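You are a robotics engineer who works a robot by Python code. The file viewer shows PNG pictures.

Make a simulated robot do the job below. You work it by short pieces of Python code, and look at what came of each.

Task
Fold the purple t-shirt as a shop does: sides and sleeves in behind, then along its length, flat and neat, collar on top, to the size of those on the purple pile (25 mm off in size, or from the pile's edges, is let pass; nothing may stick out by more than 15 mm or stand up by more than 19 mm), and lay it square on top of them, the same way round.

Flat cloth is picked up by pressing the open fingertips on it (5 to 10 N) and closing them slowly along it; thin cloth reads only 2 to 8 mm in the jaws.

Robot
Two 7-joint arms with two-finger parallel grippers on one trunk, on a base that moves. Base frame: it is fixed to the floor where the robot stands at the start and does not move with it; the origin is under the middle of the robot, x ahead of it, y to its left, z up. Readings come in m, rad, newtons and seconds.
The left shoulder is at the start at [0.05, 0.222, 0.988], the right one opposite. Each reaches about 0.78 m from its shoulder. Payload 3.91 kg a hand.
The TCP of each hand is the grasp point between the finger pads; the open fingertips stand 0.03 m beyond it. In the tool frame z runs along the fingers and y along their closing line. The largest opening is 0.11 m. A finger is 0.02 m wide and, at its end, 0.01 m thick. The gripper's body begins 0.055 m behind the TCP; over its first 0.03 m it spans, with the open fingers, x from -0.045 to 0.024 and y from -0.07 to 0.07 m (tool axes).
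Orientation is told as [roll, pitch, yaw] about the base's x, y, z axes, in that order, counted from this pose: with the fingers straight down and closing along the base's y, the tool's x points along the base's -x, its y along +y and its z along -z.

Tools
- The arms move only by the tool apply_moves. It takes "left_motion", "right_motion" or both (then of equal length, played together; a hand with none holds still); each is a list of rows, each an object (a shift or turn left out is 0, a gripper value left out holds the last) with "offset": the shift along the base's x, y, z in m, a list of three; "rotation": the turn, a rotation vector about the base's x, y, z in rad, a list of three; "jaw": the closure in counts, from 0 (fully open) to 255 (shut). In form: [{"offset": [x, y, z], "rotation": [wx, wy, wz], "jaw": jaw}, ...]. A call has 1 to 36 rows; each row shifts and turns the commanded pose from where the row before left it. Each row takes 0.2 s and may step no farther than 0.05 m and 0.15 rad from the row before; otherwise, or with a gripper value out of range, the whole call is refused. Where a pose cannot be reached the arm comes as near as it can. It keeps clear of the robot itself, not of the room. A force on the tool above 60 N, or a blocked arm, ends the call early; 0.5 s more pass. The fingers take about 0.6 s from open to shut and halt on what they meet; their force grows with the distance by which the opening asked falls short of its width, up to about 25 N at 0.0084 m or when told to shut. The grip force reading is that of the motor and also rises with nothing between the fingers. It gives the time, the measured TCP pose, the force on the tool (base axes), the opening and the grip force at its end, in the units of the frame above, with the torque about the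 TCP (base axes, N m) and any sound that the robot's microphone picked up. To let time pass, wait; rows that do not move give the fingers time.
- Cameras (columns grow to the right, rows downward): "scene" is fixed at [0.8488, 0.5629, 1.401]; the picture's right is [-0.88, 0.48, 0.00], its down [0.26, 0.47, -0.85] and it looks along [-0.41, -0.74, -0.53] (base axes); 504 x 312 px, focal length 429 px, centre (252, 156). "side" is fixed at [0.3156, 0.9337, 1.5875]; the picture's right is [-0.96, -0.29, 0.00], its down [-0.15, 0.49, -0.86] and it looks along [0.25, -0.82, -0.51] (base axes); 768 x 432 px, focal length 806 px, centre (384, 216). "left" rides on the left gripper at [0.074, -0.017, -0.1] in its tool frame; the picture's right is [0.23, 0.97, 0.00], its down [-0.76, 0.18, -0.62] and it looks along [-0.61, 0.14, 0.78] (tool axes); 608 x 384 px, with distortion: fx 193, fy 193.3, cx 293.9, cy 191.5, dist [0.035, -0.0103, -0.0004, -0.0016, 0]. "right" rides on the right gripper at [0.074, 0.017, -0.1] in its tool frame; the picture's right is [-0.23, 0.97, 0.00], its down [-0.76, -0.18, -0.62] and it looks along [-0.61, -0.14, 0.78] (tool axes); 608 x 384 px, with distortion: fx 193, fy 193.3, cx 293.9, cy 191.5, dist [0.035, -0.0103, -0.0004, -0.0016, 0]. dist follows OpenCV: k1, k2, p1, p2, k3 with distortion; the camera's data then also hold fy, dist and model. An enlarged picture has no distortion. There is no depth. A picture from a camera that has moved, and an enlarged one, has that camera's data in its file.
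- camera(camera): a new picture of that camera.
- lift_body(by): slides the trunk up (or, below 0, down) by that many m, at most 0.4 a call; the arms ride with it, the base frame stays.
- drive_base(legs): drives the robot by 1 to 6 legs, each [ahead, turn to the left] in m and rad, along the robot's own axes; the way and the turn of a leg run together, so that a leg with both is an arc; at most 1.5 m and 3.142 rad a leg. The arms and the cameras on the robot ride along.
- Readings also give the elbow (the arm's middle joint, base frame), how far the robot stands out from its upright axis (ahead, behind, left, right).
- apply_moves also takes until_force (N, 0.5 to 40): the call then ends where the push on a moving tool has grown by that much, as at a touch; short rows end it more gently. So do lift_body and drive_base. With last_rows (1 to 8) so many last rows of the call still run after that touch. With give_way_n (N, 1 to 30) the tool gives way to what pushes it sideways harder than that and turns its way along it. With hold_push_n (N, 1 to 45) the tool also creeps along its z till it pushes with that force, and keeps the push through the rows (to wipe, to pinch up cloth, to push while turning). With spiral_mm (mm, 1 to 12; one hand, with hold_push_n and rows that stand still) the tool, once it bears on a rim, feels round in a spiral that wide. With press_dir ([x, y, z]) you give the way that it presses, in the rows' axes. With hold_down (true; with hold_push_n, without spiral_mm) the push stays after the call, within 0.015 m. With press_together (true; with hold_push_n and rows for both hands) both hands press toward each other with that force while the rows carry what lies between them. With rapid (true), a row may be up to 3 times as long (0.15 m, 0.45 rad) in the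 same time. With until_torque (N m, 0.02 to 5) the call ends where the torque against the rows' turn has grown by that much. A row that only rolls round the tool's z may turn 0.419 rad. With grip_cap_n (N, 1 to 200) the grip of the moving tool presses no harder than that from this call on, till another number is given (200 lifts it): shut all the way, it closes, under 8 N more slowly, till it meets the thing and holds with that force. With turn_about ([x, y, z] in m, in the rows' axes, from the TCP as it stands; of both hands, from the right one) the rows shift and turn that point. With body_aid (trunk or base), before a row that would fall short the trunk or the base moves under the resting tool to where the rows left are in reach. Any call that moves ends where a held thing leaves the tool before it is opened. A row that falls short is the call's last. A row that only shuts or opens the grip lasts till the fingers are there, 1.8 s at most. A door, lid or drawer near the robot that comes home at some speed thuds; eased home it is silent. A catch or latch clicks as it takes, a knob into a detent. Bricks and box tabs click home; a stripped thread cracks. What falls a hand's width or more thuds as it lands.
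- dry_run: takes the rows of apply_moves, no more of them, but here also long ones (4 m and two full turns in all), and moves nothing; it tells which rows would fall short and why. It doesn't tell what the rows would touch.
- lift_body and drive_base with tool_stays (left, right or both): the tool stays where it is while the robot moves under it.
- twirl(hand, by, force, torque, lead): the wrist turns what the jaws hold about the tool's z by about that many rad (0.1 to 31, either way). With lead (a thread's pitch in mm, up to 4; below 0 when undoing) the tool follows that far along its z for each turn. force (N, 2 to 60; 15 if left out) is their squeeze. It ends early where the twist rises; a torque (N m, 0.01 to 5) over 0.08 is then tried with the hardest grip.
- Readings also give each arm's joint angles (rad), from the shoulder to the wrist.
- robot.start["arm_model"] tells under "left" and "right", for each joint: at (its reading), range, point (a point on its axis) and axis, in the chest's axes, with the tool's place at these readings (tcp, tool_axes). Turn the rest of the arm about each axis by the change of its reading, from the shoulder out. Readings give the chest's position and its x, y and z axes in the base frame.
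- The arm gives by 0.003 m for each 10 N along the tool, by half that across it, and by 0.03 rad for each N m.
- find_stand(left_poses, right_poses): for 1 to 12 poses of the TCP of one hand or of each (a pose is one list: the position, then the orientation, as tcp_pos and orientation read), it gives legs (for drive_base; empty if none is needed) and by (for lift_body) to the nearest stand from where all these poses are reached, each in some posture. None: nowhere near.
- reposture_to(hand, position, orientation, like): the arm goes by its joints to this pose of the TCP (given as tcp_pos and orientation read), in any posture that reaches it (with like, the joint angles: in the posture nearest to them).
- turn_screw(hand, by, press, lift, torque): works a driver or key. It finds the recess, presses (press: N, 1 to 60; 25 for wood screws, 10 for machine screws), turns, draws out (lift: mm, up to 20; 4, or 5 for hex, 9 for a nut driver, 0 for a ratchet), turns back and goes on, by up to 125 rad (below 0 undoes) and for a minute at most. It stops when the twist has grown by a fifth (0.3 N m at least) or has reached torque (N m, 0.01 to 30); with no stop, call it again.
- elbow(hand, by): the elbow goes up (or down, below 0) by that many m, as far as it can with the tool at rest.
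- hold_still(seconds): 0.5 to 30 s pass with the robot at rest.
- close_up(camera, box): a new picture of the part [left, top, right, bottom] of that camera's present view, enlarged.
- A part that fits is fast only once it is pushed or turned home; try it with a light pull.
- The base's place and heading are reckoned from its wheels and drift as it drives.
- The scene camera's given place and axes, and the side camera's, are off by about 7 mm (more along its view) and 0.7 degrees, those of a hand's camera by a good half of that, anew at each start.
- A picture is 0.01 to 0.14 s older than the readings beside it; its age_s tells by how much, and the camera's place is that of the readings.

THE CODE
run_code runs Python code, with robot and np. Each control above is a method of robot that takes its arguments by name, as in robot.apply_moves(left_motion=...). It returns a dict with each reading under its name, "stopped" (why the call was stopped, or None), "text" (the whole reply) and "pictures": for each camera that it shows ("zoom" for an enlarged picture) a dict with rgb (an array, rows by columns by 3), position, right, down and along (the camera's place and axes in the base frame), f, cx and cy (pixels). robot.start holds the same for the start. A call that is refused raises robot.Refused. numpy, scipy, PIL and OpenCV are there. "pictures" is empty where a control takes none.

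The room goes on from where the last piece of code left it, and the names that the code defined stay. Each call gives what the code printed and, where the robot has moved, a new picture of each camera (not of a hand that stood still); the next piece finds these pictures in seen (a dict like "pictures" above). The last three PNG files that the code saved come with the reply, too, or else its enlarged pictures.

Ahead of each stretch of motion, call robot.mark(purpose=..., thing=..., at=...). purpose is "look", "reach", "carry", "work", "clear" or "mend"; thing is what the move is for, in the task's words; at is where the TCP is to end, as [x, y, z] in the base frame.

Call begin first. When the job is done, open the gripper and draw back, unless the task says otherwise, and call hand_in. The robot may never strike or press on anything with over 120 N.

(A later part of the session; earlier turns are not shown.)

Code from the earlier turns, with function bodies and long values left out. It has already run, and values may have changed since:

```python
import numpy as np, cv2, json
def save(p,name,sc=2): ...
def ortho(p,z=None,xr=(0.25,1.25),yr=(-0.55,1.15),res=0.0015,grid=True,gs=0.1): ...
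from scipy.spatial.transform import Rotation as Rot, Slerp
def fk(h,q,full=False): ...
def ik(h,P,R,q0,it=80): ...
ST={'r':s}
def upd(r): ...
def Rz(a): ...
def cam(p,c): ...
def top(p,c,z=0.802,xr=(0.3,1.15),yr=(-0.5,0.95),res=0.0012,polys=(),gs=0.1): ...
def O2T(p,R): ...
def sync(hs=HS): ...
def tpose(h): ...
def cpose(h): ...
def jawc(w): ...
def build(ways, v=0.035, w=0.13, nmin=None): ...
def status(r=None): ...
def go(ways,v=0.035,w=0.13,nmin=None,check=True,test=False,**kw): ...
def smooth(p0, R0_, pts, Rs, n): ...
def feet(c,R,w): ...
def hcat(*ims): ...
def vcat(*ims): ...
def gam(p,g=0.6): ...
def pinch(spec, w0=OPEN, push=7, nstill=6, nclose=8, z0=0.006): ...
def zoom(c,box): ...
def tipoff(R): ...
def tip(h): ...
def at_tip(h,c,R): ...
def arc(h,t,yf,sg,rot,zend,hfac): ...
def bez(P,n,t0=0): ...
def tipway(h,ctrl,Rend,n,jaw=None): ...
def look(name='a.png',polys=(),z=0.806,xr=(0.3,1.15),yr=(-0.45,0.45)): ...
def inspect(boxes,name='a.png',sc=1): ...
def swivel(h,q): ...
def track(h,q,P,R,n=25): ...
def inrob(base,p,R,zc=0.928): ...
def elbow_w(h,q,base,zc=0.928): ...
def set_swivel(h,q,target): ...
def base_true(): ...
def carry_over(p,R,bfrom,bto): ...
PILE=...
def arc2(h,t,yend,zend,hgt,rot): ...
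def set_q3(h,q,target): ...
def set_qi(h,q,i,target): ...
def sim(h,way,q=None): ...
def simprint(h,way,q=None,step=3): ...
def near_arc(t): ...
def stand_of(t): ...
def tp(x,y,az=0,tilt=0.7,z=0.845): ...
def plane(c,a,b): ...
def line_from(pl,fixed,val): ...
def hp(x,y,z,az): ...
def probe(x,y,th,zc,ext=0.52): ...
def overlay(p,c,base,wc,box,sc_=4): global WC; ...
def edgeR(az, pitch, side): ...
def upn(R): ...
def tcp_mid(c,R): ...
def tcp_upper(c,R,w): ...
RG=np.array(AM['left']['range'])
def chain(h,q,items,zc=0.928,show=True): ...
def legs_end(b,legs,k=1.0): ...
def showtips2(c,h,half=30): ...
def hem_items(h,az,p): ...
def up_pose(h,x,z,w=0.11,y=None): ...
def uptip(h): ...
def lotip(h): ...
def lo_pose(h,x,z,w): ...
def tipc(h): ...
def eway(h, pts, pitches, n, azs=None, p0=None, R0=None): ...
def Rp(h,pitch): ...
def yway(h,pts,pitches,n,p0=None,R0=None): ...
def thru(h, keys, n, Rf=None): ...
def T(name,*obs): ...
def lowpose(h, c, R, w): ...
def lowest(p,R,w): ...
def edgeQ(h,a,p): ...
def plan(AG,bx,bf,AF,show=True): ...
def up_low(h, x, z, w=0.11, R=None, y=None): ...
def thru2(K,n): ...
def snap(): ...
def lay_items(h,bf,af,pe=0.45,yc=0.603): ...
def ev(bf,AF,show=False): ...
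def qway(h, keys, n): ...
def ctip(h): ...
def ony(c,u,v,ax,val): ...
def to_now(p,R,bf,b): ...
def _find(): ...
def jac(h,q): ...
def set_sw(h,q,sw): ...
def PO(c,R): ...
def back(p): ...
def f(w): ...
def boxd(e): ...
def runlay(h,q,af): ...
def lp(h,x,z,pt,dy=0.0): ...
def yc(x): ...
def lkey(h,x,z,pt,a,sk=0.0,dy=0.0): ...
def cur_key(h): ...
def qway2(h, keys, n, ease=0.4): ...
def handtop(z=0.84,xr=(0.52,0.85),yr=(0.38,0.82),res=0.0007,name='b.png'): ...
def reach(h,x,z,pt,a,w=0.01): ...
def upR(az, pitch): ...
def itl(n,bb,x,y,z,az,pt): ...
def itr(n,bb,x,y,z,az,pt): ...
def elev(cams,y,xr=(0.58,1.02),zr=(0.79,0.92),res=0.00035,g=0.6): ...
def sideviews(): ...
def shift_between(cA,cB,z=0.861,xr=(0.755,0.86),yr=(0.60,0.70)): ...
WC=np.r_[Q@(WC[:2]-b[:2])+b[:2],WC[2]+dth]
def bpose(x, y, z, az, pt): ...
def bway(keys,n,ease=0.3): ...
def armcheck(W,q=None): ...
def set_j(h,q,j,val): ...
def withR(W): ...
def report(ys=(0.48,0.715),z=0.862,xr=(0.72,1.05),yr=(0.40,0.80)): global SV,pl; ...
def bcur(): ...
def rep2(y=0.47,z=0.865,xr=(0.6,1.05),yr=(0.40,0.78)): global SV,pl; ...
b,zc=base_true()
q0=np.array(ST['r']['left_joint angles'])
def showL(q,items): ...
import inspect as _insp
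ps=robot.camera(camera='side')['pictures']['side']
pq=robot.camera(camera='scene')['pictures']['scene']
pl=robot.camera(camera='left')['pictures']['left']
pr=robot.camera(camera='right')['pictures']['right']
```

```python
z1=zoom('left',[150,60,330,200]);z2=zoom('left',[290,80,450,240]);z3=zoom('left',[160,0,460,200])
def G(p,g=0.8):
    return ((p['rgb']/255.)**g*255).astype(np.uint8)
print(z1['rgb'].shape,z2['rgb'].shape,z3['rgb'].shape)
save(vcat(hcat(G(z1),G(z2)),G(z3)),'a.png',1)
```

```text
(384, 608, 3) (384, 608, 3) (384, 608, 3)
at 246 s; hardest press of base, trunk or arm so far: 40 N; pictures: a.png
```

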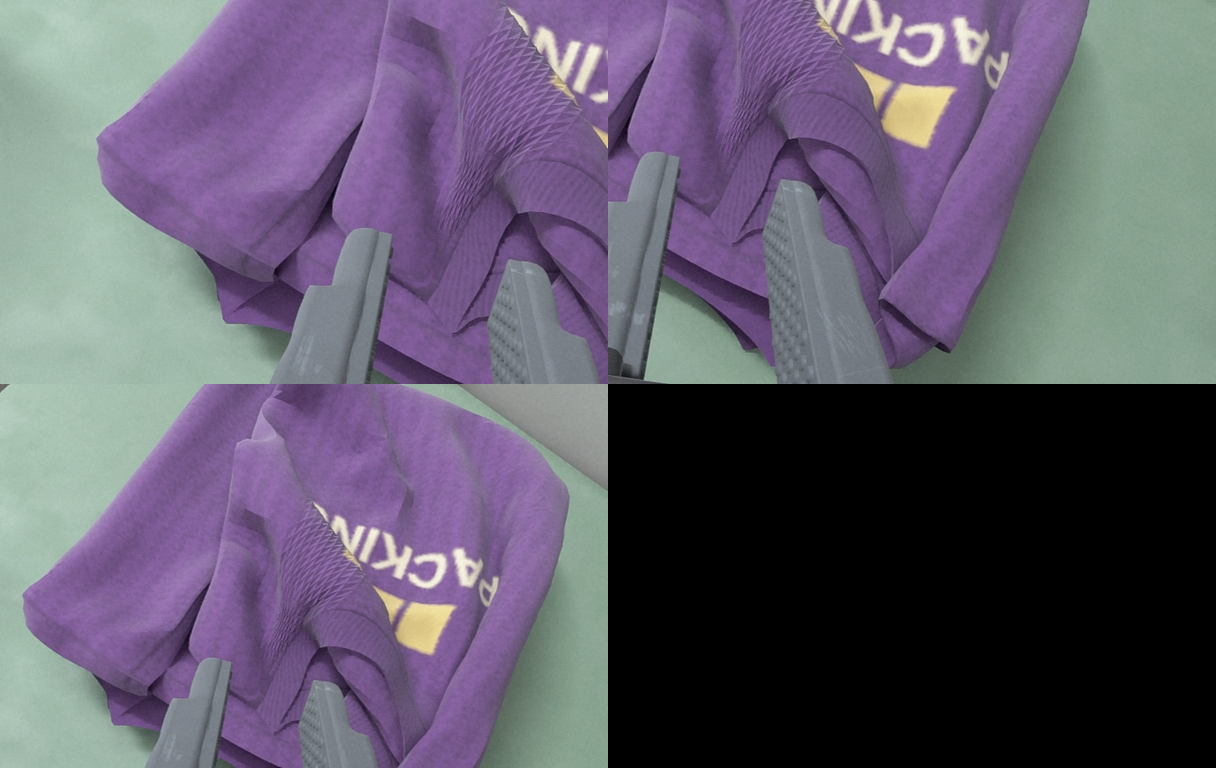

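```python
print(RG.round(2).tolist())
b,zc=base_true();print(b,zc)
qr=np.array(ST['r']['right_joint angles']);ql=np.array(ST['r']['left_joint angles'])
pR,RR=tpose('right')
for hd in (0.3,0.45):
  print('heading',hd)
  bb=np.array([b[0],b[1],hd])
  q=qr.copy()
  for th in np.linspace(b[2],hd,6)[1:]:
    q=chain('right',q,[('turn',np.array([b[0],b[1],th]),pR,RR)],zc,show=(th==hd))
  for az,pt in ((1.42,0.35),(1.42,0.6),(1.42,0.8),(1.2,0.8),(1.57,0.8),(1.2,1.0)):
    print(' az',az,'pt',pt)
    chain('right',q,[itr('pinch',bb,0.69,0.465,0.875,az,pt),itr('lift',bb,0.70,0.475,0.94,az,pt),itr('lay',bb,0.67,0.47,0.86,az,pt)],zc)
```

```text
[[-1.15, 2.97], [-0.4, 2.57], [-2.57, 2.57], [0.03, 2.51], [-2.86, 2.86], [-2.01, 2.01], [-3.0, 3.0]]
[ 0.23649935  0.09408209 -0.16869256] 0.9270999999999999
heading 0.3
  turn      [ 2.17  0.68 -2.2   1.97 -2.37 -0.03 -0.43] e0.000 marg 0.36 elbow [ 0.6  -0.21  1.05] sw 28
 az 1.42 pt 0.35
  pinch     [ 1.98  0.02 -2.05  1.37 -2.26  0.04 -0.35] e0.000 marg 0.42 elbow [ 0.61 -0.01  1.04] sw 34
  lift      [ 2.26 -0.13 -2.32  1.24 -2.13 -0.21 -0.1 ] e0.000 marg 0.25 elbow [0.56 0.02 1.1 ] sw 58
  lay       [ 1.88  0.04 -1.94  1.43 -2.35  0.16 -0.38] e0.000 marg 0.44 elbow [ 0.62 -0.01  1.01] sw 26
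 az 1.42 pt 0.6
  pinch     [ 2.33 -0.31 -2.54  1.21 -2.37 -0.35  0.33] e0.000 marg 0.03 elbow [0.53 0.06 1.11] sw 75
  lift      [ 2.37 -0.32 -2.54  1.02 -2.62 -0.52  0.65] e0.000 marg 0.03 elbow [0.52 0.06 1.11] sw 77
  lay       [ 2.29 -0.26 -2.41  1.28 -2.61 -0.23  0.49] e0.000 marg 0.14 elbow [0.54 0.05 1.1 ] sw 67
 az 1.42 pt 0.8
  pinch     [ 2.32 -0.37 -2.54  1.04 -2.83 -0.56  0.83] e0.010 marg 0.03 elbow [0.52 0.07 1.1 ] sw 77
  lift      [ 2.36 -0.37 -2.54  0.88 -2.83 -0.72  0.89] e0.022 marg 0.03 elbow [0.51 0.07 1.11] sw 78
  lay       [ 2.34 -0.37 -2.52  1.11 -2.83 -0.5   0.83] e0.008 marg 0.03 elbow [0.51 0.07 1.1 ] sw 77
 az 1.2 pt 0.8
  pinch     [ 2.44 -0.37 -2.54  1.23 -2.83 -0.37  1.04] e0.069 marg 0.03 elbow [0.49 0.07 1.13] sw 81
  lift      [ 2.49 -0.37 -2.54  1.1  -2.83 -0.52  1.08] e0.039 marg 0.03 elbow [0.48 0.06 1.14] sw 83
  lay       [ 2.42 -0.37 -2.54  1.23 -2.83 -0.37  1.1 ] e0.030 marg 0.03 elbow [0.5  0.07 1.12] sw 81
 az 1.57 pt 0.8
  pinch     [ 2.23 -0.35 -2.54  0.9  -2.83 -0.72  0.68] e0.002 marg 0.03 elbow [0.53 0.07 1.08] sw 73
  lift      [ 2.26 -0.37 -2.54  0.72 -2.83 -0.89  0.75] e0.015 marg 0.03 elbow [0.53 0.07 1.09] sw 74
  lay       [ 2.25 -0.37 -2.52  0.98 -2.82 -0.65  0.69] e0.000 marg 0.03 elbow [0.53 0.08 1.09] sw 74
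 az 1.2 pt 1.0
  pinch     [ 2.48 -0.37 -2.54  1.22 -2.83 -0.53  1.07] e0.068 marg 0.03 elbow [0.49 0.06 1.13] sw 83
  lift      [ 2.52 -0.37 -2.54  1.08 -2.83 -0.69  1.12] e0.080 marg 0.03 elbow [0.48 0.06 1.14] sw 84
  lay       [ 2.47 -0.37 -2.54  1.25 -2.83 -0.52  1.07] e0.064 marg 0.03 elbow [0.49 0.06 1.13] sw 82
heading 0.45
  turn      [ 2.28  0.9  -2.31  2.11 -2.38  0.04 -0.45] e0.000 marg 0.26 elbow [ 0.62 -0.22  1.05] sw 24
 az 1.42 pt 0.35
  pinch     [ 1.93  0.27 -1.97  1.56 -2.37  0.2  -0.34] e0.000 marg 0.49 elbow [ 0.65 -0.02  1.02] sw 25
  lift      [ 2.25  0.11 -2.26  1.44 -2.1  -0.04 -0.25] e0.000 marg 0.31 elbow [0.6 0.  1.1] sw 48
  lay       [ 1.84  0.27 -1.89  1.6  -2.47  0.3  -0.33] e0.000 marg 0.39 elbow [ 0.66 -0.02  1.  ] sw 20
 az 1.42 pt 0.6
  pinch     [ 2.37 -0.11 -2.54  1.41 -2.4  -0.22  0.3 ] e0.000 marg 0.03 elbow [0.56 0.05 1.13] sw 70
  lift      [ 2.43 -0.13 -2.54  1.24 -2.72 -0.39  0.69] e0.000 marg 0.03 elbow [0.54 0.05 1.14] sw 72
  lay       [ 2.32 -0.07 -2.43  1.46 -2.74 -0.11  0.58] e0.000 marg 0.12 elbow [0.57 0.05 1.12] sw 63
 az 1.42 pt 0.8
  pinch     [ 2.38 -0.14 -2.54  1.32 -2.83 -0.39  0.77] e0.025 marg 0.03 elbow [0.55 0.06 1.13] sw 71
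  lift      [ 2.43 -0.15 -2.54  1.17 -2.83 -0.56  0.83] e0.037 marg 0.03 elbow [0.54 0.05 1.14] sw 73
  lay       [ 2.39 -0.19 -2.54  1.35 -2.83 -0.36  0.81] e0.053 marg 0.03 elbow [0.54 0.07 1.13] sw 73
 az 1.2 pt 0.8
  pinch     [ 2.46 -0.17 -2.54  1.46 -2.83 -0.22  0.97] e0.098 marg 0.03 elbow [0.53 0.06 1.14] sw 75
  lift      [ 2.52 -0.16 -2.54  1.33 -2.83 -0.39  1.02] e0.105 marg 0.03 elbow [0.52 0.05 1.15] sw 76
  lay       [ 2.48 -0.23 -2.54  1.49 -2.83 -0.18  1.03] e0.096 marg 0.03 elbow [0.51 0.07 1.14] sw 78
 az 1.57 pt 0.8
  pinch     [ 2.32 -0.13 -2.54  1.2  -2.83 -0.55  0.64] e0.014 marg 0.03 elbow [0.56 0.06 1.11] sw 69
  lift      [ 2.36 -0.15 -2.54  1.04 -2.83 -0.72  0.7 ] e0.026 marg 0.03 elbow [0.55 0.06 1.12] sw 70
  lay       [ 2.33 -0.17 -2.54  1.24 -2.83 -0.5   0.66] e0.006 marg 0.03 elbow [0.55 0.07 1.12] sw 71
 az 1.2 pt 1.0
  pinch     [ 2.49 -0.2  -2.54  1.42 -2.83 -0.37  1.04] e0.090 marg 0.03 elbow [0.52 0.06 1.15] sw 77
  lift      [ 2.53 -0.19 -2.54  1.29 -2.83 -0.54  1.08] e0.102 marg 0.03 elbow [0.51 0.06 1.16] sw 78
  lay       [ 2.52 -0.26 -2.54  1.46 -2.83 -0.35  1.1 ] e0.080 marg 0.03 elbow [0.5  0.07 1.15] sw 80
at 246 s; hardest press of base, trunk or arm so far: 40 N; pictures: none, as the robot has not moved
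```

```python
def sols(h,bb,p,R,n=60,seed=0):
    rng=np.random.default_rng(seed);P_,R_=inrob(bb,p,R,zc);out=[]
    for i in range(n):
        q0=RG[:,0]+(RG[:,1]-RG[:,0])*(0.15+0.7*rng.random(7));q,e=ik(h,P_,R_,q0,80)
        if e<0.001: out.append((np.minimum(q-RG[:,0],RG[:,1]-q).min(),q))
    out.sort(key=lambda x:-x[0]);return out
bb=np.array([b[0],b[1],0.42])
for nm,R in (('up.3',upR(0.3,1.1)),('up.6',upR(0.5,1.25)),('e+',edgeR(1.42,1.1,1)),('e-',edgeR(1.42,1.1,-1))):
    print(nm)
    S=sols('right',bb,tcp_mid([0.69,0.475,0.875],R),R)
    for m,q in S[:12:3]: print('  ',round(m,2),q.round(2),elbow_w('right',q,bb,zc).round(2))
```

```text
up.3
up.6
e+
   0.13 [ 1.87 -0.27 -1.56  0.58  1.84 -1.3   1.44] [0.58 0.11 1.01]
   0.13 [ 1.91 -0.27 -1.69  0.58 -1.15  1.26 -1.72] [0.58 0.11 1.02]
   0.13 [ 1.8  -0.28 -1.36  0.58  1.62 -1.37  1.45] [0.58 0.11 1.  ]
   0.12 [ 1.77 -0.29 -1.26  0.58  1.52 -1.4   1.45] [0.58 0.12 0.99]
e-
   0.13 [ 1.85 -0.27 -1.5   0.58 -1.36  1.32  1.44] [0.58 0.11 1.01]
   0.13 [ 1.94 -0.28 -1.78  0.58 -1.04  1.24  1.41] [0.57 0.11 1.02]
   0.11 [ 1.74 -0.29 -1.17  0.58 -1.72  1.43  1.45] [0.58 0.12 0.98]
   0.08 [ 1.69 -0.32 -0.99  0.58  1.23 -1.49 -1.71] [0.58 0.12 0.97]
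at 246 s; hardest press of base, trunk or arm so far: 40 N; pictures: none, as the robot has not moved
```

```python
def runq(h,q,items,n=8):
    mm=9;ee=0;js=0
    for name,base,p,R in items:
        p0,r0=fk(h,q);P_,R_=inrob(base,p,R,zc);sl=Slerp([0,1],Rot.from_matrix([r0,R_]))
        for t in np.linspace(0,1,n+1)[1:]:
            q2,e=ik(h,p0+(P_-p0)*t,sl(t).as_matrix(),q,20);js=max(js,np.abs(q2-q).max());q=q2;ee=max(ee,e);mm=min(mm,np.minimum(q-RG[:,0],RG[:,1]-q).min())
    return q,mm,ee,js
for hd in (0.42,0.55):
  bb=np.array([b[0],b[1],hd]);q=qr.copy()
  q,_,_,_=runq('right',q,[('turn',np.array([b[0],b[1],th]),pR,RR) for th in np.linspace(b[2],hd,6)[1:]])
  print('hd',hd,q.round(2),swivel('right',q))
  for sw in (None,10,0,-10):
    q1=q if sw is None else set_sw('right',q,sw)
    for azm in (1.1,1.42,1.75):
      its=[itr('mid',bb,0.69,0.35,0.91,azm,0.45),itr('pre',bb,0.69,0.43,0.915,1.42,0.8),itr('pinch',bb,0.69,0.47,0.875,1.42,0.8),itr('lift',bb,0.70,0.48,0.93,1.42,0.8),itr('lay',bb,0.67,0.47,0.86,1.42,0.7)]
      q2,mm,ee,js=runq('right',q1,its)
      print('  sw',sw,'azm',azm,q1.round(2),'->',q2.round(2),'m%.2f e%.3f js%.2f'%(mm,ee,js),elbow_w('right',q1,bb,zc).round(2),elbow_w('right',q2,bb,zc).round(2))
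```

```text
hd 0.42 [ 2.25  0.85 -2.28  2.09 -2.38  0.03 -0.44] 25.435670947950808
  sw None azm 1.1 [ 2.25  0.85 -2.28  2.09 -2.38  0.03 -0.44] -> [ 2.02  0.07 -1.96  1.35 -1.25  0.51 -1.31] m0.36 e0.000 js0.25 [ 0.61 -0.22  1.05] [0.62 0.02 1.05]
  sw None azm 1.42 [ 2.25  0.85 -2.28  2.09 -2.38  0.03 -0.44] -> [ 2.36 -0.19 -2.5   1.35 -2.83 -0.28  0.77] m0.03 e0.033 js0.28 [ 0.61 -0.22  1.05] [0.54 0.06 1.12]
  sw None azm 1.75 [ 2.25  0.85 -2.28  2.09 -2.38  0.03 -0.44] -> [ 2.36 -0.19 -2.5   1.35 -2.83 -0.28  0.77] m0.03 e0.033 js0.16 [ 0.61 -0.22  1.05] [0.54 0.06 1.12]
  sw 10 azm 1.1 [ 1.93  0.97 -1.89  2.09 -1.73  0.25 -1.22] -> [ 1.83  0.12 -1.68  1.35 -1.55  0.71 -1.25] m0.37 e0.000 js0.25 [ 0.63 -0.23  0.99] [0.64 0.01 1.  ]
  sw 10 azm 1.42 [ 1.93  0.97 -1.89  2.09 -1.73  0.25 -1.22] -> [ 1.94  0.1  -1.83  1.35 -1.4   0.6  -1.26] m0.37 e0.000 js0.09 [ 0.63 -0.23  0.99] [0.63 0.02 1.03]
  sw 10 azm 1.75 [ 1.93  0.97 -1.89  2.09 -1.73  0.25 -1.22] -> [ 2.03  0.07 -1.96  1.35 -1.24  0.51 -1.31] m0.36 e0.000 js0.22 [ 0.63 -0.23  0.99] [0.62 0.02 1.05]
  sw 0 azm 1.1 [ 1.67  0.99 -1.58  2.09 -1.74  0.4  -1.3 ] -> [ 1.72  0.12 -1.53  1.35 -1.68  0.82 -1.25] m0.36 e0.000 js0.20 [ 0.63 -0.23  0.95] [0.65 0.02 0.97]
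  sw 0 azm 1.42 [ 1.67  0.99 -1.58  2.09 -1.74  0.4  -1.3 ] -> [ 1.8   0.12 -1.64  1.35 -1.59  0.74 -1.25] m0.37 e0.000 js0.09 [ 0.63 -0.23  0.95] [0.64 0.02 0.99]
  sw 0 azm 1.75 [ 1.67  0.99 -1.58  2.09 -1.74  0.4  -1.3 ] -> [ 1.9   0.11 -1.77  1.35 -1.46  0.64 -1.25] m0.37 e0.000 js0.13 [ 0.63 -0.23  0.95] [0.64 0.02 1.02]
  sw -10 azm 1.1 [ 1.41  0.97 -1.27  2.09 -1.77  0.55 -1.36] -> [ 1.59  0.11 -1.35  1.35 -1.82  0.95 -1.28] m0.34 e0.000 js0.15 [ 0.64 -0.23  0.9 ] [0.65 0.02 0.94]
  sw -10 azm 1.42 [ 1.41  0.97 -1.27  2.09 -1.77  0.55 -1.36] -> [ 1.65  0.12 -1.43  1.35 -1.76  0.89 -1.27] m0.35 e0.000 js0.09 [ 0.64 -0.23  0.9 ] [0.65 0.02 0.95]
  sw -10 azm 1.75 [ 1.41  0.97 -1.27  2.09 -1.77  0.55 -1.36] -> [ 1.73  0.12 -1.54  1.35 -1.67  0.81 -1.25] m0.36 e0.000 js0.10 [ 0.64 -0.23  0.9 ] [0.65 0.02 0.98]
hd 0.55 [ 2.43  1.03 -2.46  2.2  -2.38  0.08 -0.47] 23.028908924449997
  sw None azm 1.1 [ 2.43  1.03 -2.46  2.2  -2.38  0.08 -0.47] -> [ 2.13  0.22 -2.09  1.51 -1.31  0.44 -1.15] m0.21 e0.000 js0.23 [ 0.63 -0.22  1.04] [0.64 0.02 1.07]
  sw None azm 1.42 [ 2.43  1.03 -2.46  2.2  -2.38  0.08 -0.47] -> [ 2.4  -0.04 -2.54  1.51 -2.83 -0.19  0.9 ] m0.03 e0.091 js0.51 [ 0.63 -0.22  1.04] [0.56 0.06 1.14]
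  sw None azm 1.75 [ 2.43  1.03 -2.46  2.2  -2.38  0.08 -0.47] -> [ 2.4  -0.04 -2.54  1.51 -2.83 -0.19  0.9 ] m0.03 e0.093 js0.16 [ 0.63 -0.22  1.04] [0.56 0.06 1.14]
  sw 10 azm 1.1 [ 2.11  1.15 -2.07  2.2  -1.85  0.26 -1.09] -> [ 1.94  0.29 -1.82  1.51 -1.57  0.64 -1.09] m0.31 e0.000 js0.23 [ 0.64 -0.23  0.99] [0.66 0.02 1.03]
  sw 10 azm 1.42 [ 2.11  1.15 -2.07  2.2  -1.85  0.26 -1.09] -> [ 2.05  0.25 -1.98  1.51 -1.43  0.52 -1.11] m0.33 e0.000 js0.11 [ 0.64 -0.23  0.99] [0.65 0.02 1.06]
  sw 10 azm 1.75 [ 2.11  1.15 -2.07  2.2  -1.85  0.26 -1.09] -> [ 2.18  0.19 -2.16  1.51 -1.21  0.38 -1.19] m0.36 e0.000 js0.24 [ 0.64 -0.23  0.99] [0.63 0.03 1.09]
  sw 0 azm 1.1 [ 1.73  1.2  -1.64  2.2  -1.81  0.41 -1.21] -> [ 1.76  0.31 -1.58  1.51 -1.74  0.82 -1.12] m0.31 e0.000 js0.19 [ 0.64 -0.23  0.95] [0.68 0.02 0.98]
  sw 0 azm 1.42 [ 1.73  1.2  -1.64  2.2  -1.81  0.41 -1.21] -> [ 1.83  0.31 -1.68  1.51 -1.67  0.74 -1.1 ] m0.33 e0.000 js0.08 [ 0.64 -0.23  0.95] [0.67 0.02 1.  ]
  sw 0 azm 1.75 [ 1.73  1.2  -1.64  2.2  -1.81  0.41 -1.21] -> [ 1.95  0.29 -1.85  1.51 -1.55  0.62 -1.09] m0.36 e0.000 js0.12 [ 0.64 -0.23  0.95] [0.66 0.02 1.03]
  sw -10 azm 1.1 [ 1.32  1.17 -1.17  2.2  -1.81  0.56 -1.3 ] -> [ 1.54  0.28 -1.28  1.51 -1.92  1.03 -1.19] m0.31 e0.000 js0.15 [ 0.65 -0.23  0.9 ] [0.68 0.03 0.92]
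  sw -10 azm 1.42 [ 1.32  1.17 -1.17  2.2  -1.81  0.56 -1.3 ] -> [ 1.6   0.3  -1.36  1.51 -1.88  0.97 -1.16] m0.33 e0.000 js0.08 [ 0.65 -0.23  0.9 ] [0.68 0.02 0.94]
  sw -10 azm 1.75 [ 1.32  1.17 -1.17  2.2  -1.81  0.56 -1.3 ] -> [ 1.67  0.31 -1.47  1.51 -1.81  0.9  -1.14] m0.36 e0.000 js0.11 [ 0.65 -0.23  0.9 ] [0.68 0.02 0.96]
at 246 s; hardest press of base, trunk or arm so far: 40 N; pictures: none, as the robot has not moved
```

```python
print(bcur())
k0=list(bcur())
W=bway([tuple(k0[:5])+(0.028,),(0.70,0.62,0.925,0.3,1.05,0.036)],5)
q=armcheck(W);simprint('left',[x[:2] for x in W],step=1)
go({'left':W},test=True)
```

```text
(np.float64(0.6399999999999999), np.float64(0.575), np.float64(0.9399999999999997), np.float64(0.4), np.float64(0.6999999999999996), 0.027)
over shirt 0.155 elbow over table 0.019 box 0.166 err 0.0001 margin 0.22
   [ 2.34  1.85 -1.5   2.07 -1.92  1.75  0.57] e0.0000 elbow [0.327 0.6   0.885] sw -39 rob [ 0.    0.51 -0.04]
   [ 2.33  1.79 -1.52  1.95 -1.89  1.75  0.51] e0.0001 elbow [0.339 0.601 0.897] sw -37 rob [ 0.02  0.52 -0.03]
   [ 2.31  1.72 -1.54  1.81 -1.86  1.77  0.45] e0.0001 elbow [0.354 0.601 0.911] sw -35 rob [ 0.03  0.52 -0.02]
   [ 2.29  1.65 -1.56  1.68 -1.83  1.78  0.38] e0.0001 elbow [0.369 0.599 0.924] sw -33 rob [ 0.05  0.52 -0.  ]
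   [ 2.28  1.6  -1.57  1.56 -1.81  1.79  0.32] e0.0001 elbow [0.383 0.597 0.935] sw -32 rob [0.06 0.52 0.01]
5 rows: every row is in reach
at 246 s; hardest press of base, trunk or arm so far: 40 N; pictures: scene, side
```

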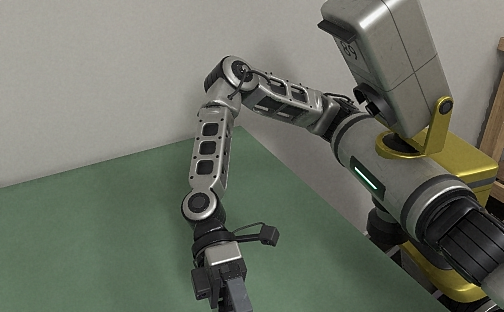

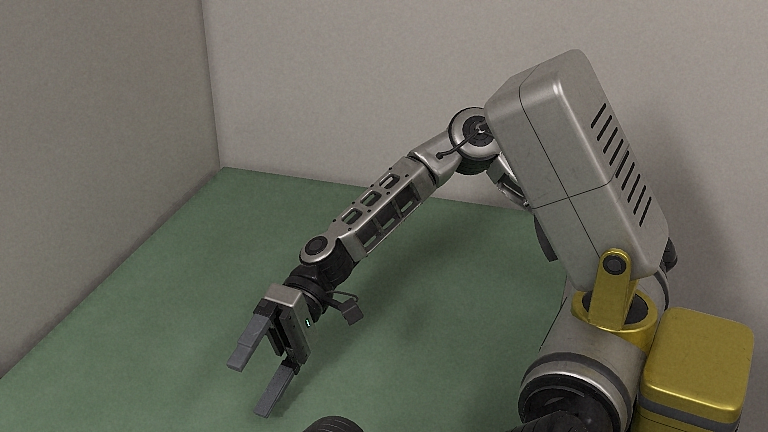

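```python
L_prev=cam(robot.camera(camera='left')['pictures']['left'],'left')
robot.mark(purpose='mend',thing='purple t-shirt, left shoulder',at=[float(x) for x in W[-1][0]])
r=go({'left':W})
L0=cam(robot.camera(camera='left')['pictures']['left'],'left')
R0c=cam(robot.camera(camera='right')['pictures']['right'],'right')
b,zc=base_true();ql=np.array(ST['r']['left_joint angles']);pL,RL=tpose('left')
for hd in (0.42,):
    q=ql.copy()
    for th in np.linspace(b[2],hd,5)[1:]:
        q=showL(q,[('turn%.2f'%th,np.array([b[0],b[1],th]),bcur()[:5])])
    bb=np.array([b[0],b[1],hd])
    showL(q,[('pinch',bb,(0.688,0.62,0.85,0.3,1.1)),('lift',bb,(0.69,0.64,0.90,0.3,1.0)),('out',bb,(0.67,0.71,0.89,0.3,0.9)),('down',bb,(0.66,0.71,0.855,0.3,0.9))])
```

```text
t 247.8 stopped None chest [0.239, 0.0973, 0.9271]
left tcp [0.694  0.6178 0.9556] err [-0.1 -0.4 -0.4] 0.014 F [-2.3, -0.4, -1.9] w 0.0342 0.1 elbow [0.382, 0.601, 0.936] q [2.243, 1.59, -1.541, 1.548, -1.803, 1.792, 0.321]
right tcp [0.6962 0.23   0.892 ] err [ 0.1 -0.1 -0.1] 0.002 F [1.0, 3.3, 3.9] w 0.1098 0.1 elbow [0.515, -0.156, 1.067] q [2.096, 0.003, -2.145, 1.475, -2.374, -0.389, -0.286]
["left joints allow a turn about the tool's z of: [3.316, -2.618]", 'hardest press of base, trunk or arm so far: 40 N', 'stops so far: 3']
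  turn-0.02 [ 2.16  1.39 -1.6   1.48 -1.72  1.65  0.37] e0.000 marg 0.36 [0.359 0.603 0.968] box 0.197
  turn0.13 [ 2.08  1.16 -1.62  1.37 -1.65  1.54  0.37] e0.000 marg 0.47 [0.345 0.598 0.993] box 0.184
  turn0.27 [ 2.01  0.91 -1.61  1.22 -1.59  1.46  0.33] e0.000 marg 0.55 [0.337 0.585 1.011] box 0.180
  turn0.42 [ 1.96  0.65 -1.59  1.02 -1.55  1.41  0.26] e0.000 marg 0.60 [0.334 0.562 1.021] box 0.187
  pinch    [ 1.85  0.75 -1.63  1.18 -1.58  1.32  0.32] e0.000 marg 0.68 [0.319 0.579 0.991] box 0.166
  lift     [ 1.92  0.76 -1.6   1.14 -1.58  1.31  0.27] e0.000 marg 0.69 [0.31  0.58  1.004] box 0.158
  out      [ 1.87  0.89 -1.57  1.09 -1.57  1.19  0.1 ] e0.000 marg 0.82 [0.281 0.596 0.986] box 0.124
  down     [ 1.81  0.96 -1.59  1.2  -1.59  1.12  0.14] e0.000 marg 0.89 [0.263 0.603 0.971] box 0.105
at 248 s; hardest press of base, trunk or arm so far: 40 N; pictures: scene, left, side
```

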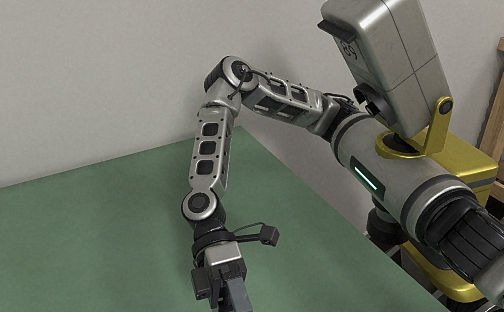

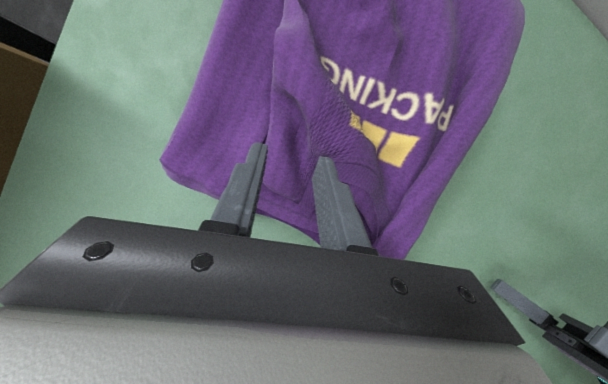

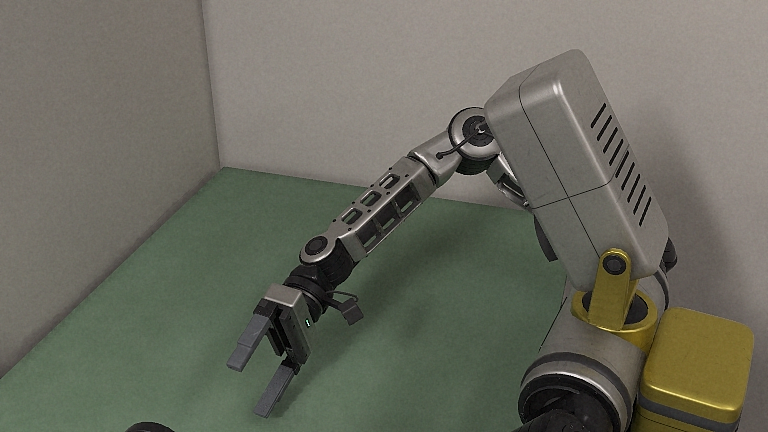

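```python
pL0,RL0=tpose('left');pR0,RR0=tpose('right')
r=upd(robot.drive_base(legs=[[0,0.59]],tool_stays='both'));sync();status()
print(base_true())
L1=cam(robot.camera(camera='left')['pictures']['left'],'left')
print(shift_between(L0,L1,z=0.87,xr=(0.74,0.86),yr=(0.48,0.62)))
print(tpose('left')[0]-pL0,tpose('right')[0]-pR0,Rot.from_matrix(tpose('left')[1]@RL0.T).as_rotvec(),Rot.from_matrix(tpose('right')[1]@RR0.T).as_rotvec())
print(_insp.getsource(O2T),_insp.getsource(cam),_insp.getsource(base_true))
```

```text
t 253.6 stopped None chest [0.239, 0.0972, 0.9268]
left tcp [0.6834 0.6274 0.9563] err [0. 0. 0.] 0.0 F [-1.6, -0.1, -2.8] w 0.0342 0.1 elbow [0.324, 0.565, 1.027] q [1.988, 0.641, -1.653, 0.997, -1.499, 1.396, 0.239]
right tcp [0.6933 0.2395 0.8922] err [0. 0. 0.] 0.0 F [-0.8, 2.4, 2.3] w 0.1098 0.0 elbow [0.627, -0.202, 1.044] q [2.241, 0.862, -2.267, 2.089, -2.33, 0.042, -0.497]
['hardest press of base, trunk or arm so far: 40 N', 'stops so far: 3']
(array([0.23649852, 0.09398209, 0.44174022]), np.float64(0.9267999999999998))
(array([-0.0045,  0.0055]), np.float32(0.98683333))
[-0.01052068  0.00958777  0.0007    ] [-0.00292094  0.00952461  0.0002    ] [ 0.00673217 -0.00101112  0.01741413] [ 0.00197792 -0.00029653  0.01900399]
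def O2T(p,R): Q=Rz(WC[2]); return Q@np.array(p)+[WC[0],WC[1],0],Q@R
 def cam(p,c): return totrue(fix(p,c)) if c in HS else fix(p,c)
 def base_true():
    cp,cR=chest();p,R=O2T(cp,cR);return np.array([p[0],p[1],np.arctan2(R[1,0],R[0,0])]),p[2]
at 254 s; hardest press of base, trunk or arm so far: 40 N; pictures: scene, right, left, side
```

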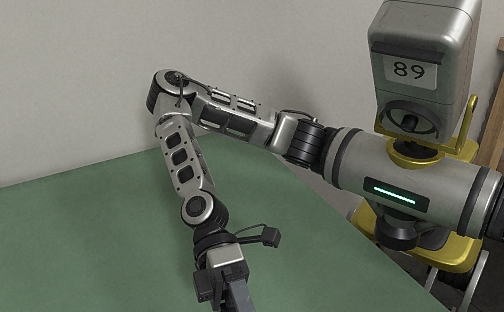

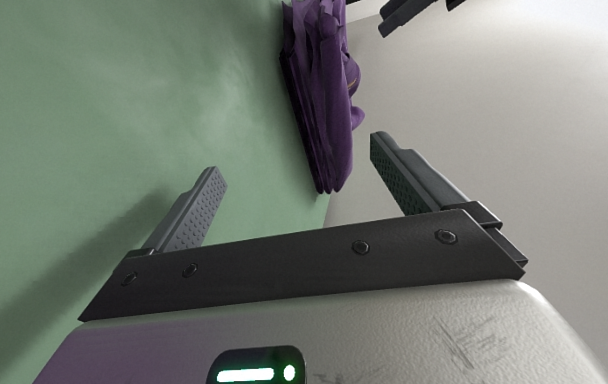

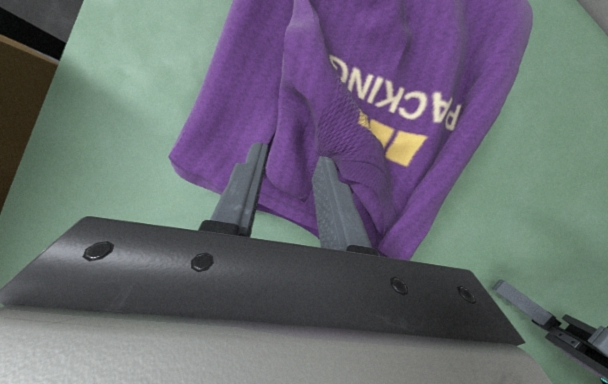

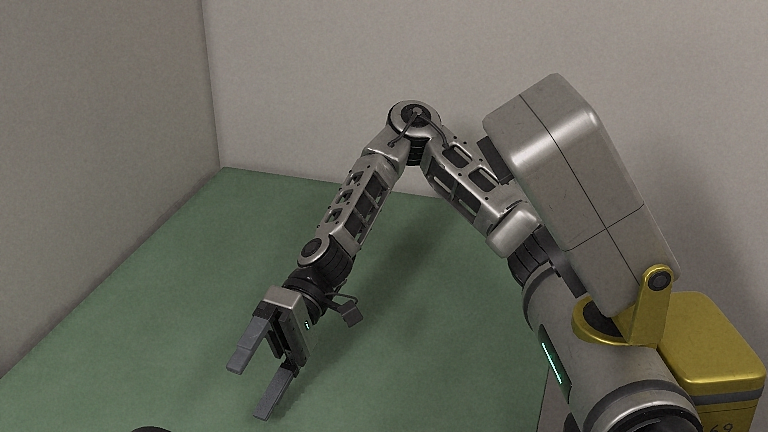

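```python
def rotWC(d,c):
    Q=Rz(d)[:2,:2];WC[:2]=Q@(WC[:2]-c)+c;WC[2]+=d
rotWC(-0.0098,base_true()[0][:2].copy())
pl=robot.camera(camera='left')['pictures']['left'];L1=cam(pl,'left')
print(shift_between(L0,L1,z=0.87,xr=(0.74,0.86),yr=(0.48,0.62)),base_true(),bcur())
zl=zoom('left',[170,90,420,250])
save(hcat(top(gam(pl,0.7),'left',0.865,(0.6,0.85),(0.42,0.76),0.0005,(PILE,),0.05),cv2.resize(G(zl,0.7),None,fx=1.2,fy=1.2)),'a.png',1)
SV=sideviews();zr_=zoom('right',[270,0,400,80])
save(vcat(elev(SV,0.47),elev(SV,0.62),G(zr_,0.6)),'b.png',1)
```

```text
(array([0.0005, 0.    ]), np.float32(0.9914644)) (array([0.23649852, 0.09398209, 0.43194022]), np.float64(0.9268)) (np.float64(0.6943102840611747), np.float64(0.6248209047831734), np.float64(0.9252418780405309), np.float64(0.3085708937156821), np.float64(1.059792759661558), 0.034)
at 254 s; hardest press of base, trunk or arm so far: 40 N; pictures: a.png, b.png
```

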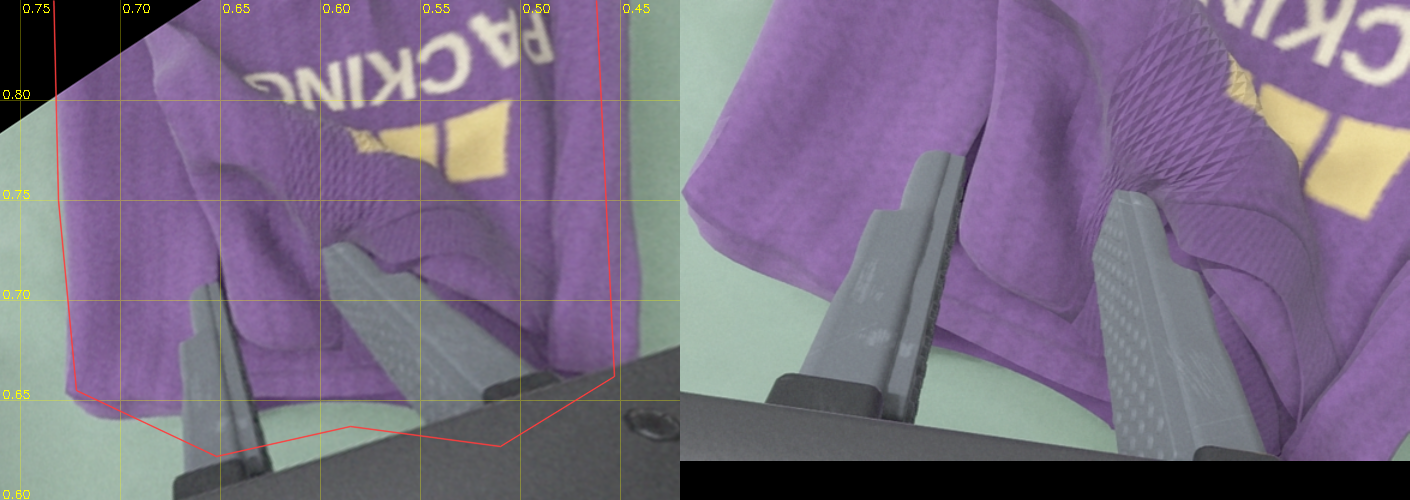

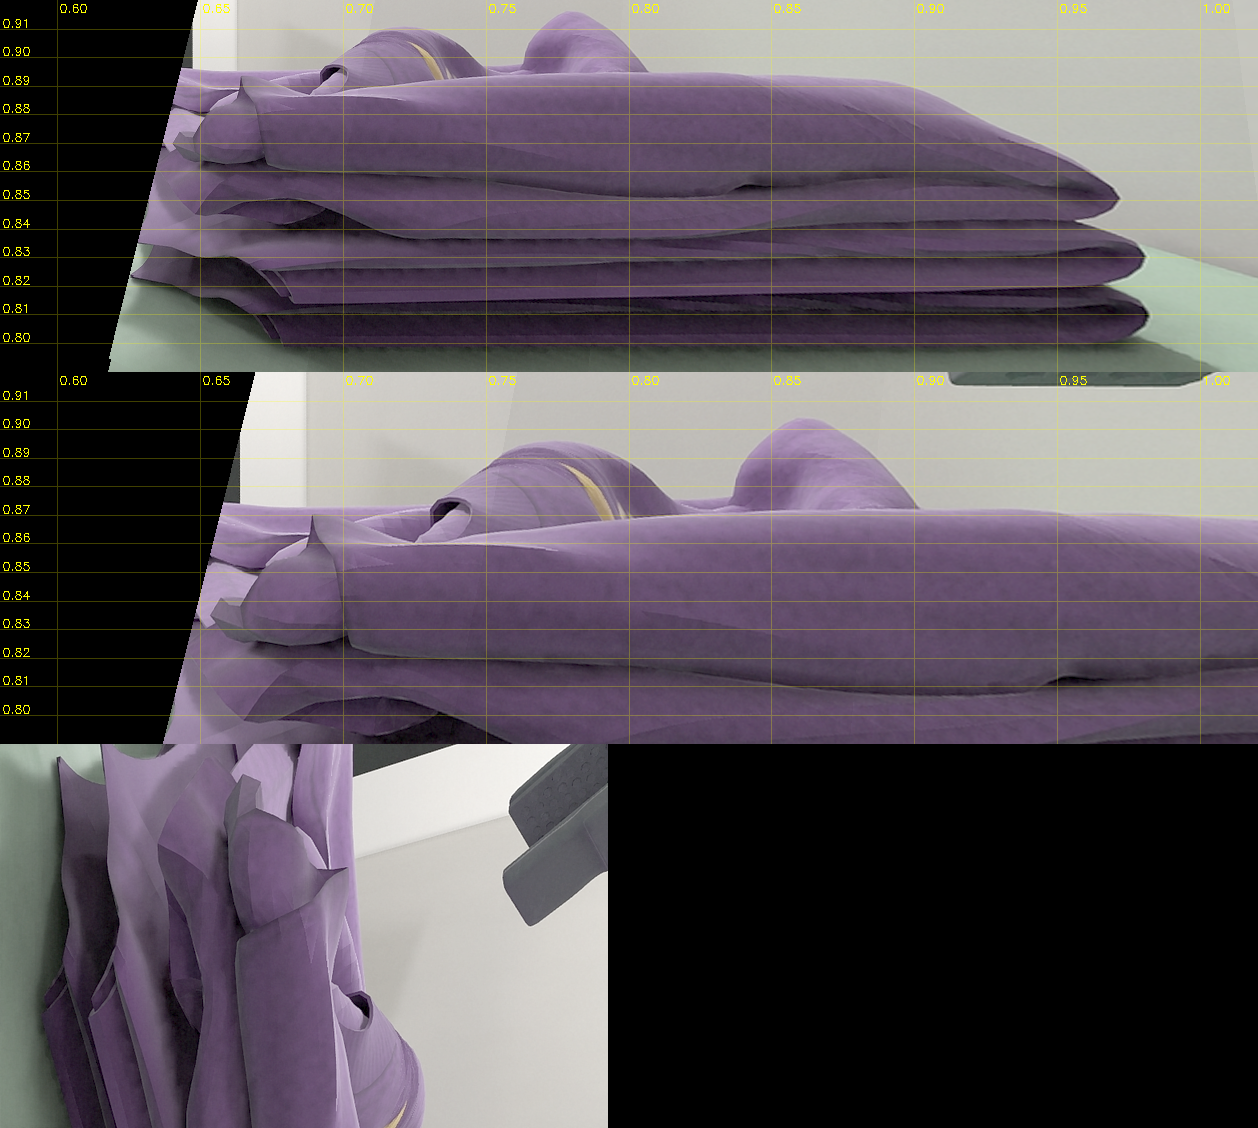

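```python
ims=[]
for z in (0.845,0.855,0.865):
    a=ortho(L_prev,z,(0.64,0.78),(0.56,0.70),0.0004,True,0.02);c=ortho(L1,z,(0.64,0.78),(0.56,0.70),0.0004,True,0.02)
    ims.append(vcat(((a/255.)**0.7*255).astype(np.uint8),((c/255.)**0.7*255).astype(np.uint8)))
save(hcat(*ims),'a.png',1)
print(L_prev['position'],L1['position'],SV[0]['position'])
```

```text
[0.59702671 0.57281579 1.07538863] [0.69951101 0.64159868 1.06609692] [0.61333087 0.16400391 0.94110098]
at 254 s; hardest press of base, trunk or arm so far: 40 N; pictures: a.png
```

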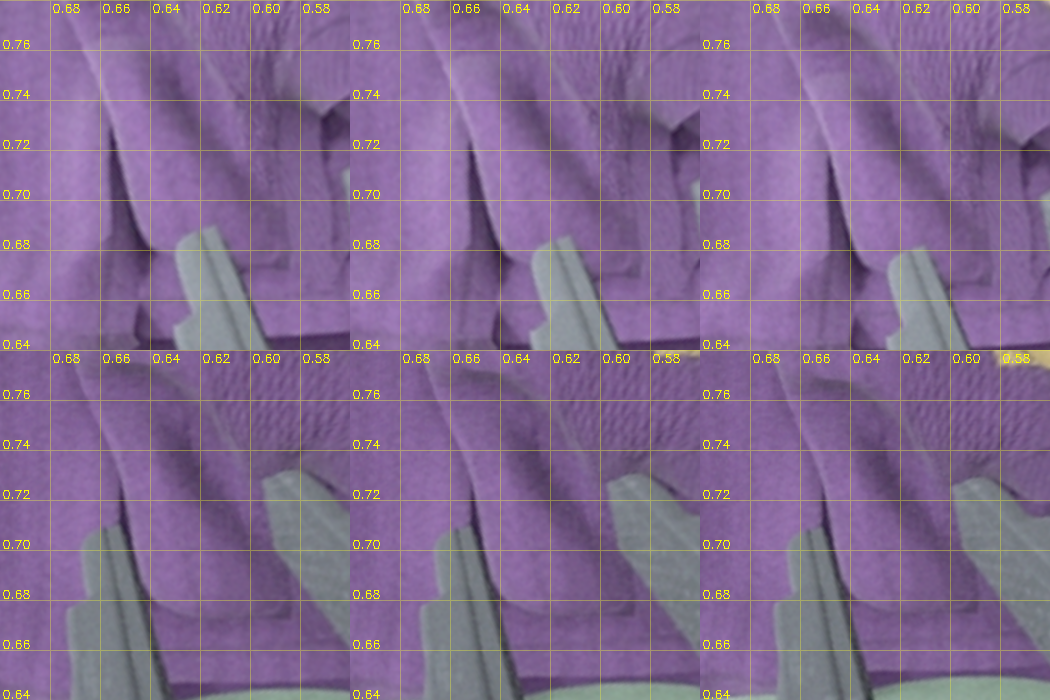

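```python
k0=bcur()
W=bway([tuple(k0[:5])+(0.036,),(0.689,0.623,0.885,0.27,1.13,0.036),(0.687,0.623,0.847,0.25,1.15,0.036)],6)
armcheck(W)
robot.mark(purpose='mend',thing='purple t-shirt, left shoulder',at=[float(x) for x in W[-1][0]])
r=go({'left':W})
zl=zoom('left',[190,90,410,230]);zr_=zoom('right',[280,0,400,76])
save(hcat(G(zl,0.7),G(zr_,0.6)),'a.png',1);print(bcur())
```

```text
over shirt 0.115 elbow over table 0.131 box 0.176 err 0.0000 margin 0.60
t 255.1 stopped None chest [0.2389, 0.0973, 0.9268]
left tcp [0.6834 0.6228 0.8781] err [-0.5  0.5 -0.4] 0.006 F [0.4, -1.6, -1.0] w 0.0342 0.0 elbow [0.32, 0.577, 0.995] q [1.866, 0.691, -1.672, 1.082, -1.503, 1.342, 0.218]
right tcp [0.6948 0.235  0.8922] err [0.1 0.  0. ] 0.0 F [-0.9, 2.3, 2.5] w 0.1098 0.0 elbow [0.627, -0.202, 1.044] q [2.241, 0.862, -2.267, 2.089, -2.33, 0.042, -0.497]
["left joints allow a turn about the tool's z of: [3.142, -2.793]", 'hardest press of base, trunk or arm so far: 40 N', 'stops so far: 3']
(np.float64(0.6870000000000003), np.float64(0.6230000000000002), np.float64(0.847), np.float64(0.25), np.float64(1.1499999999999997), 0.034)
at 255 s; hardest press of base, trunk or arm so far: 40 N; pictures: scene, left, side, a.png
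```

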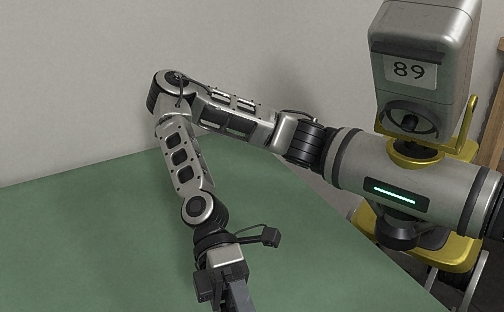

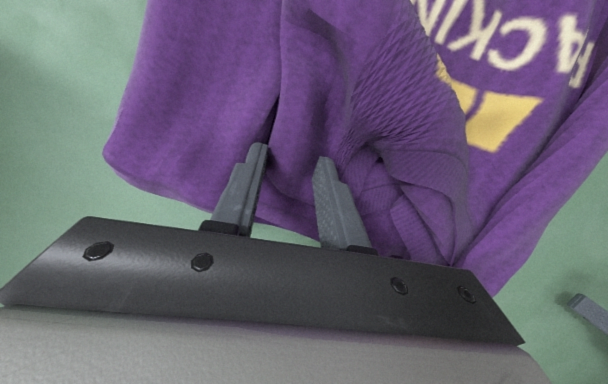

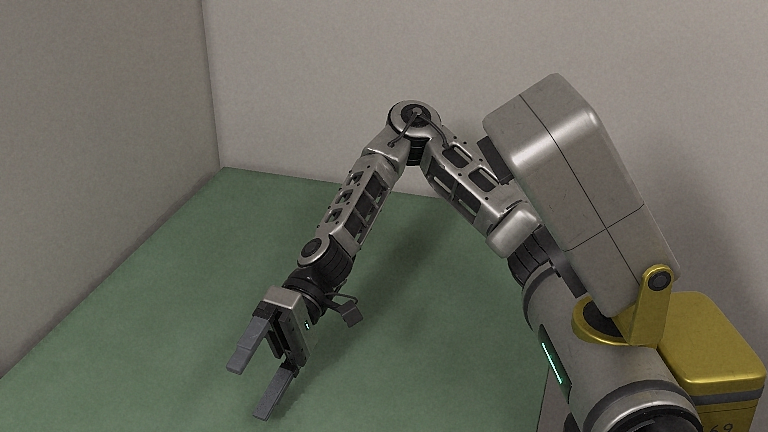

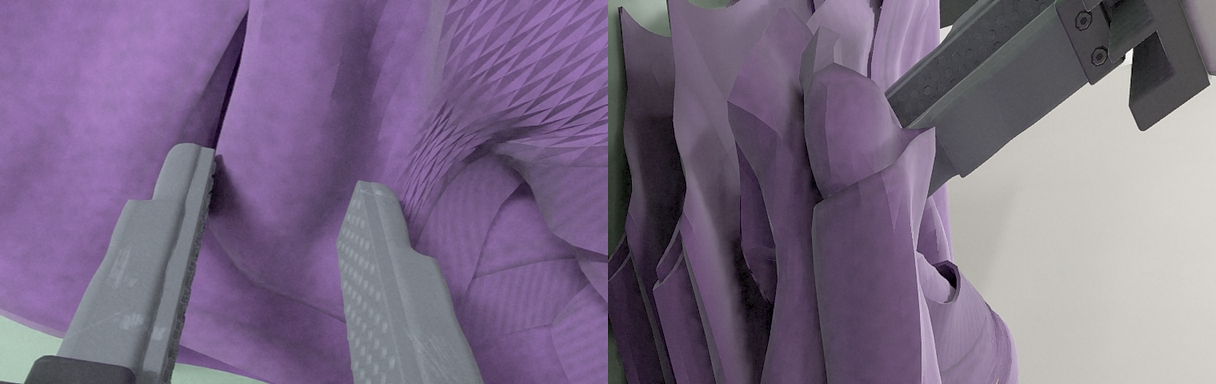

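```python
js=np.linspace(jawc(0.036),255,7)[1:]
r=upd(robot.apply_moves(left_motion=[{'jaw':int(j)} for j in js]+[{}]));status()
zl=zoom('left',[190,90,410,230]);zr_=zoom('right',[280,0,400,76])
save(hcat(G(zl,0.7),G(zr_,0.6)),'a.png',1)
```

```text
t 257.9 stopped None chest [0.239, 0.0972, 0.9268]
left tcp [0.6842 0.6223 0.879 ] err [0.3 0.  0.5] 0.005 F [-1.6, -0.4, -1.5] w 0.004 24.9 elbow [0.321, 0.577, 0.995] q [1.866, 0.689, -1.669, 1.079, -1.499, 1.342, 0.208]
right tcp [0.6948 0.235  0.8922] err [0.1 0.  0. ] 0.0 F [-0.9, 2.2, 2.5] w 0.1098 0.1 elbow [0.627, -0.202, 1.044] q [2.241, 0.862, -2.267, 2.089, -2.33, 0.042, -0.497]
["left joints allow a turn about the tool's z of: [3.142, -2.793]", 'hardest press of base, trunk or arm so far: 40 N', 'stops so far: 3']
at 258 s; hardest press of base, trunk or arm so far: 40 N; pictures: scene, left, side, a.png
```

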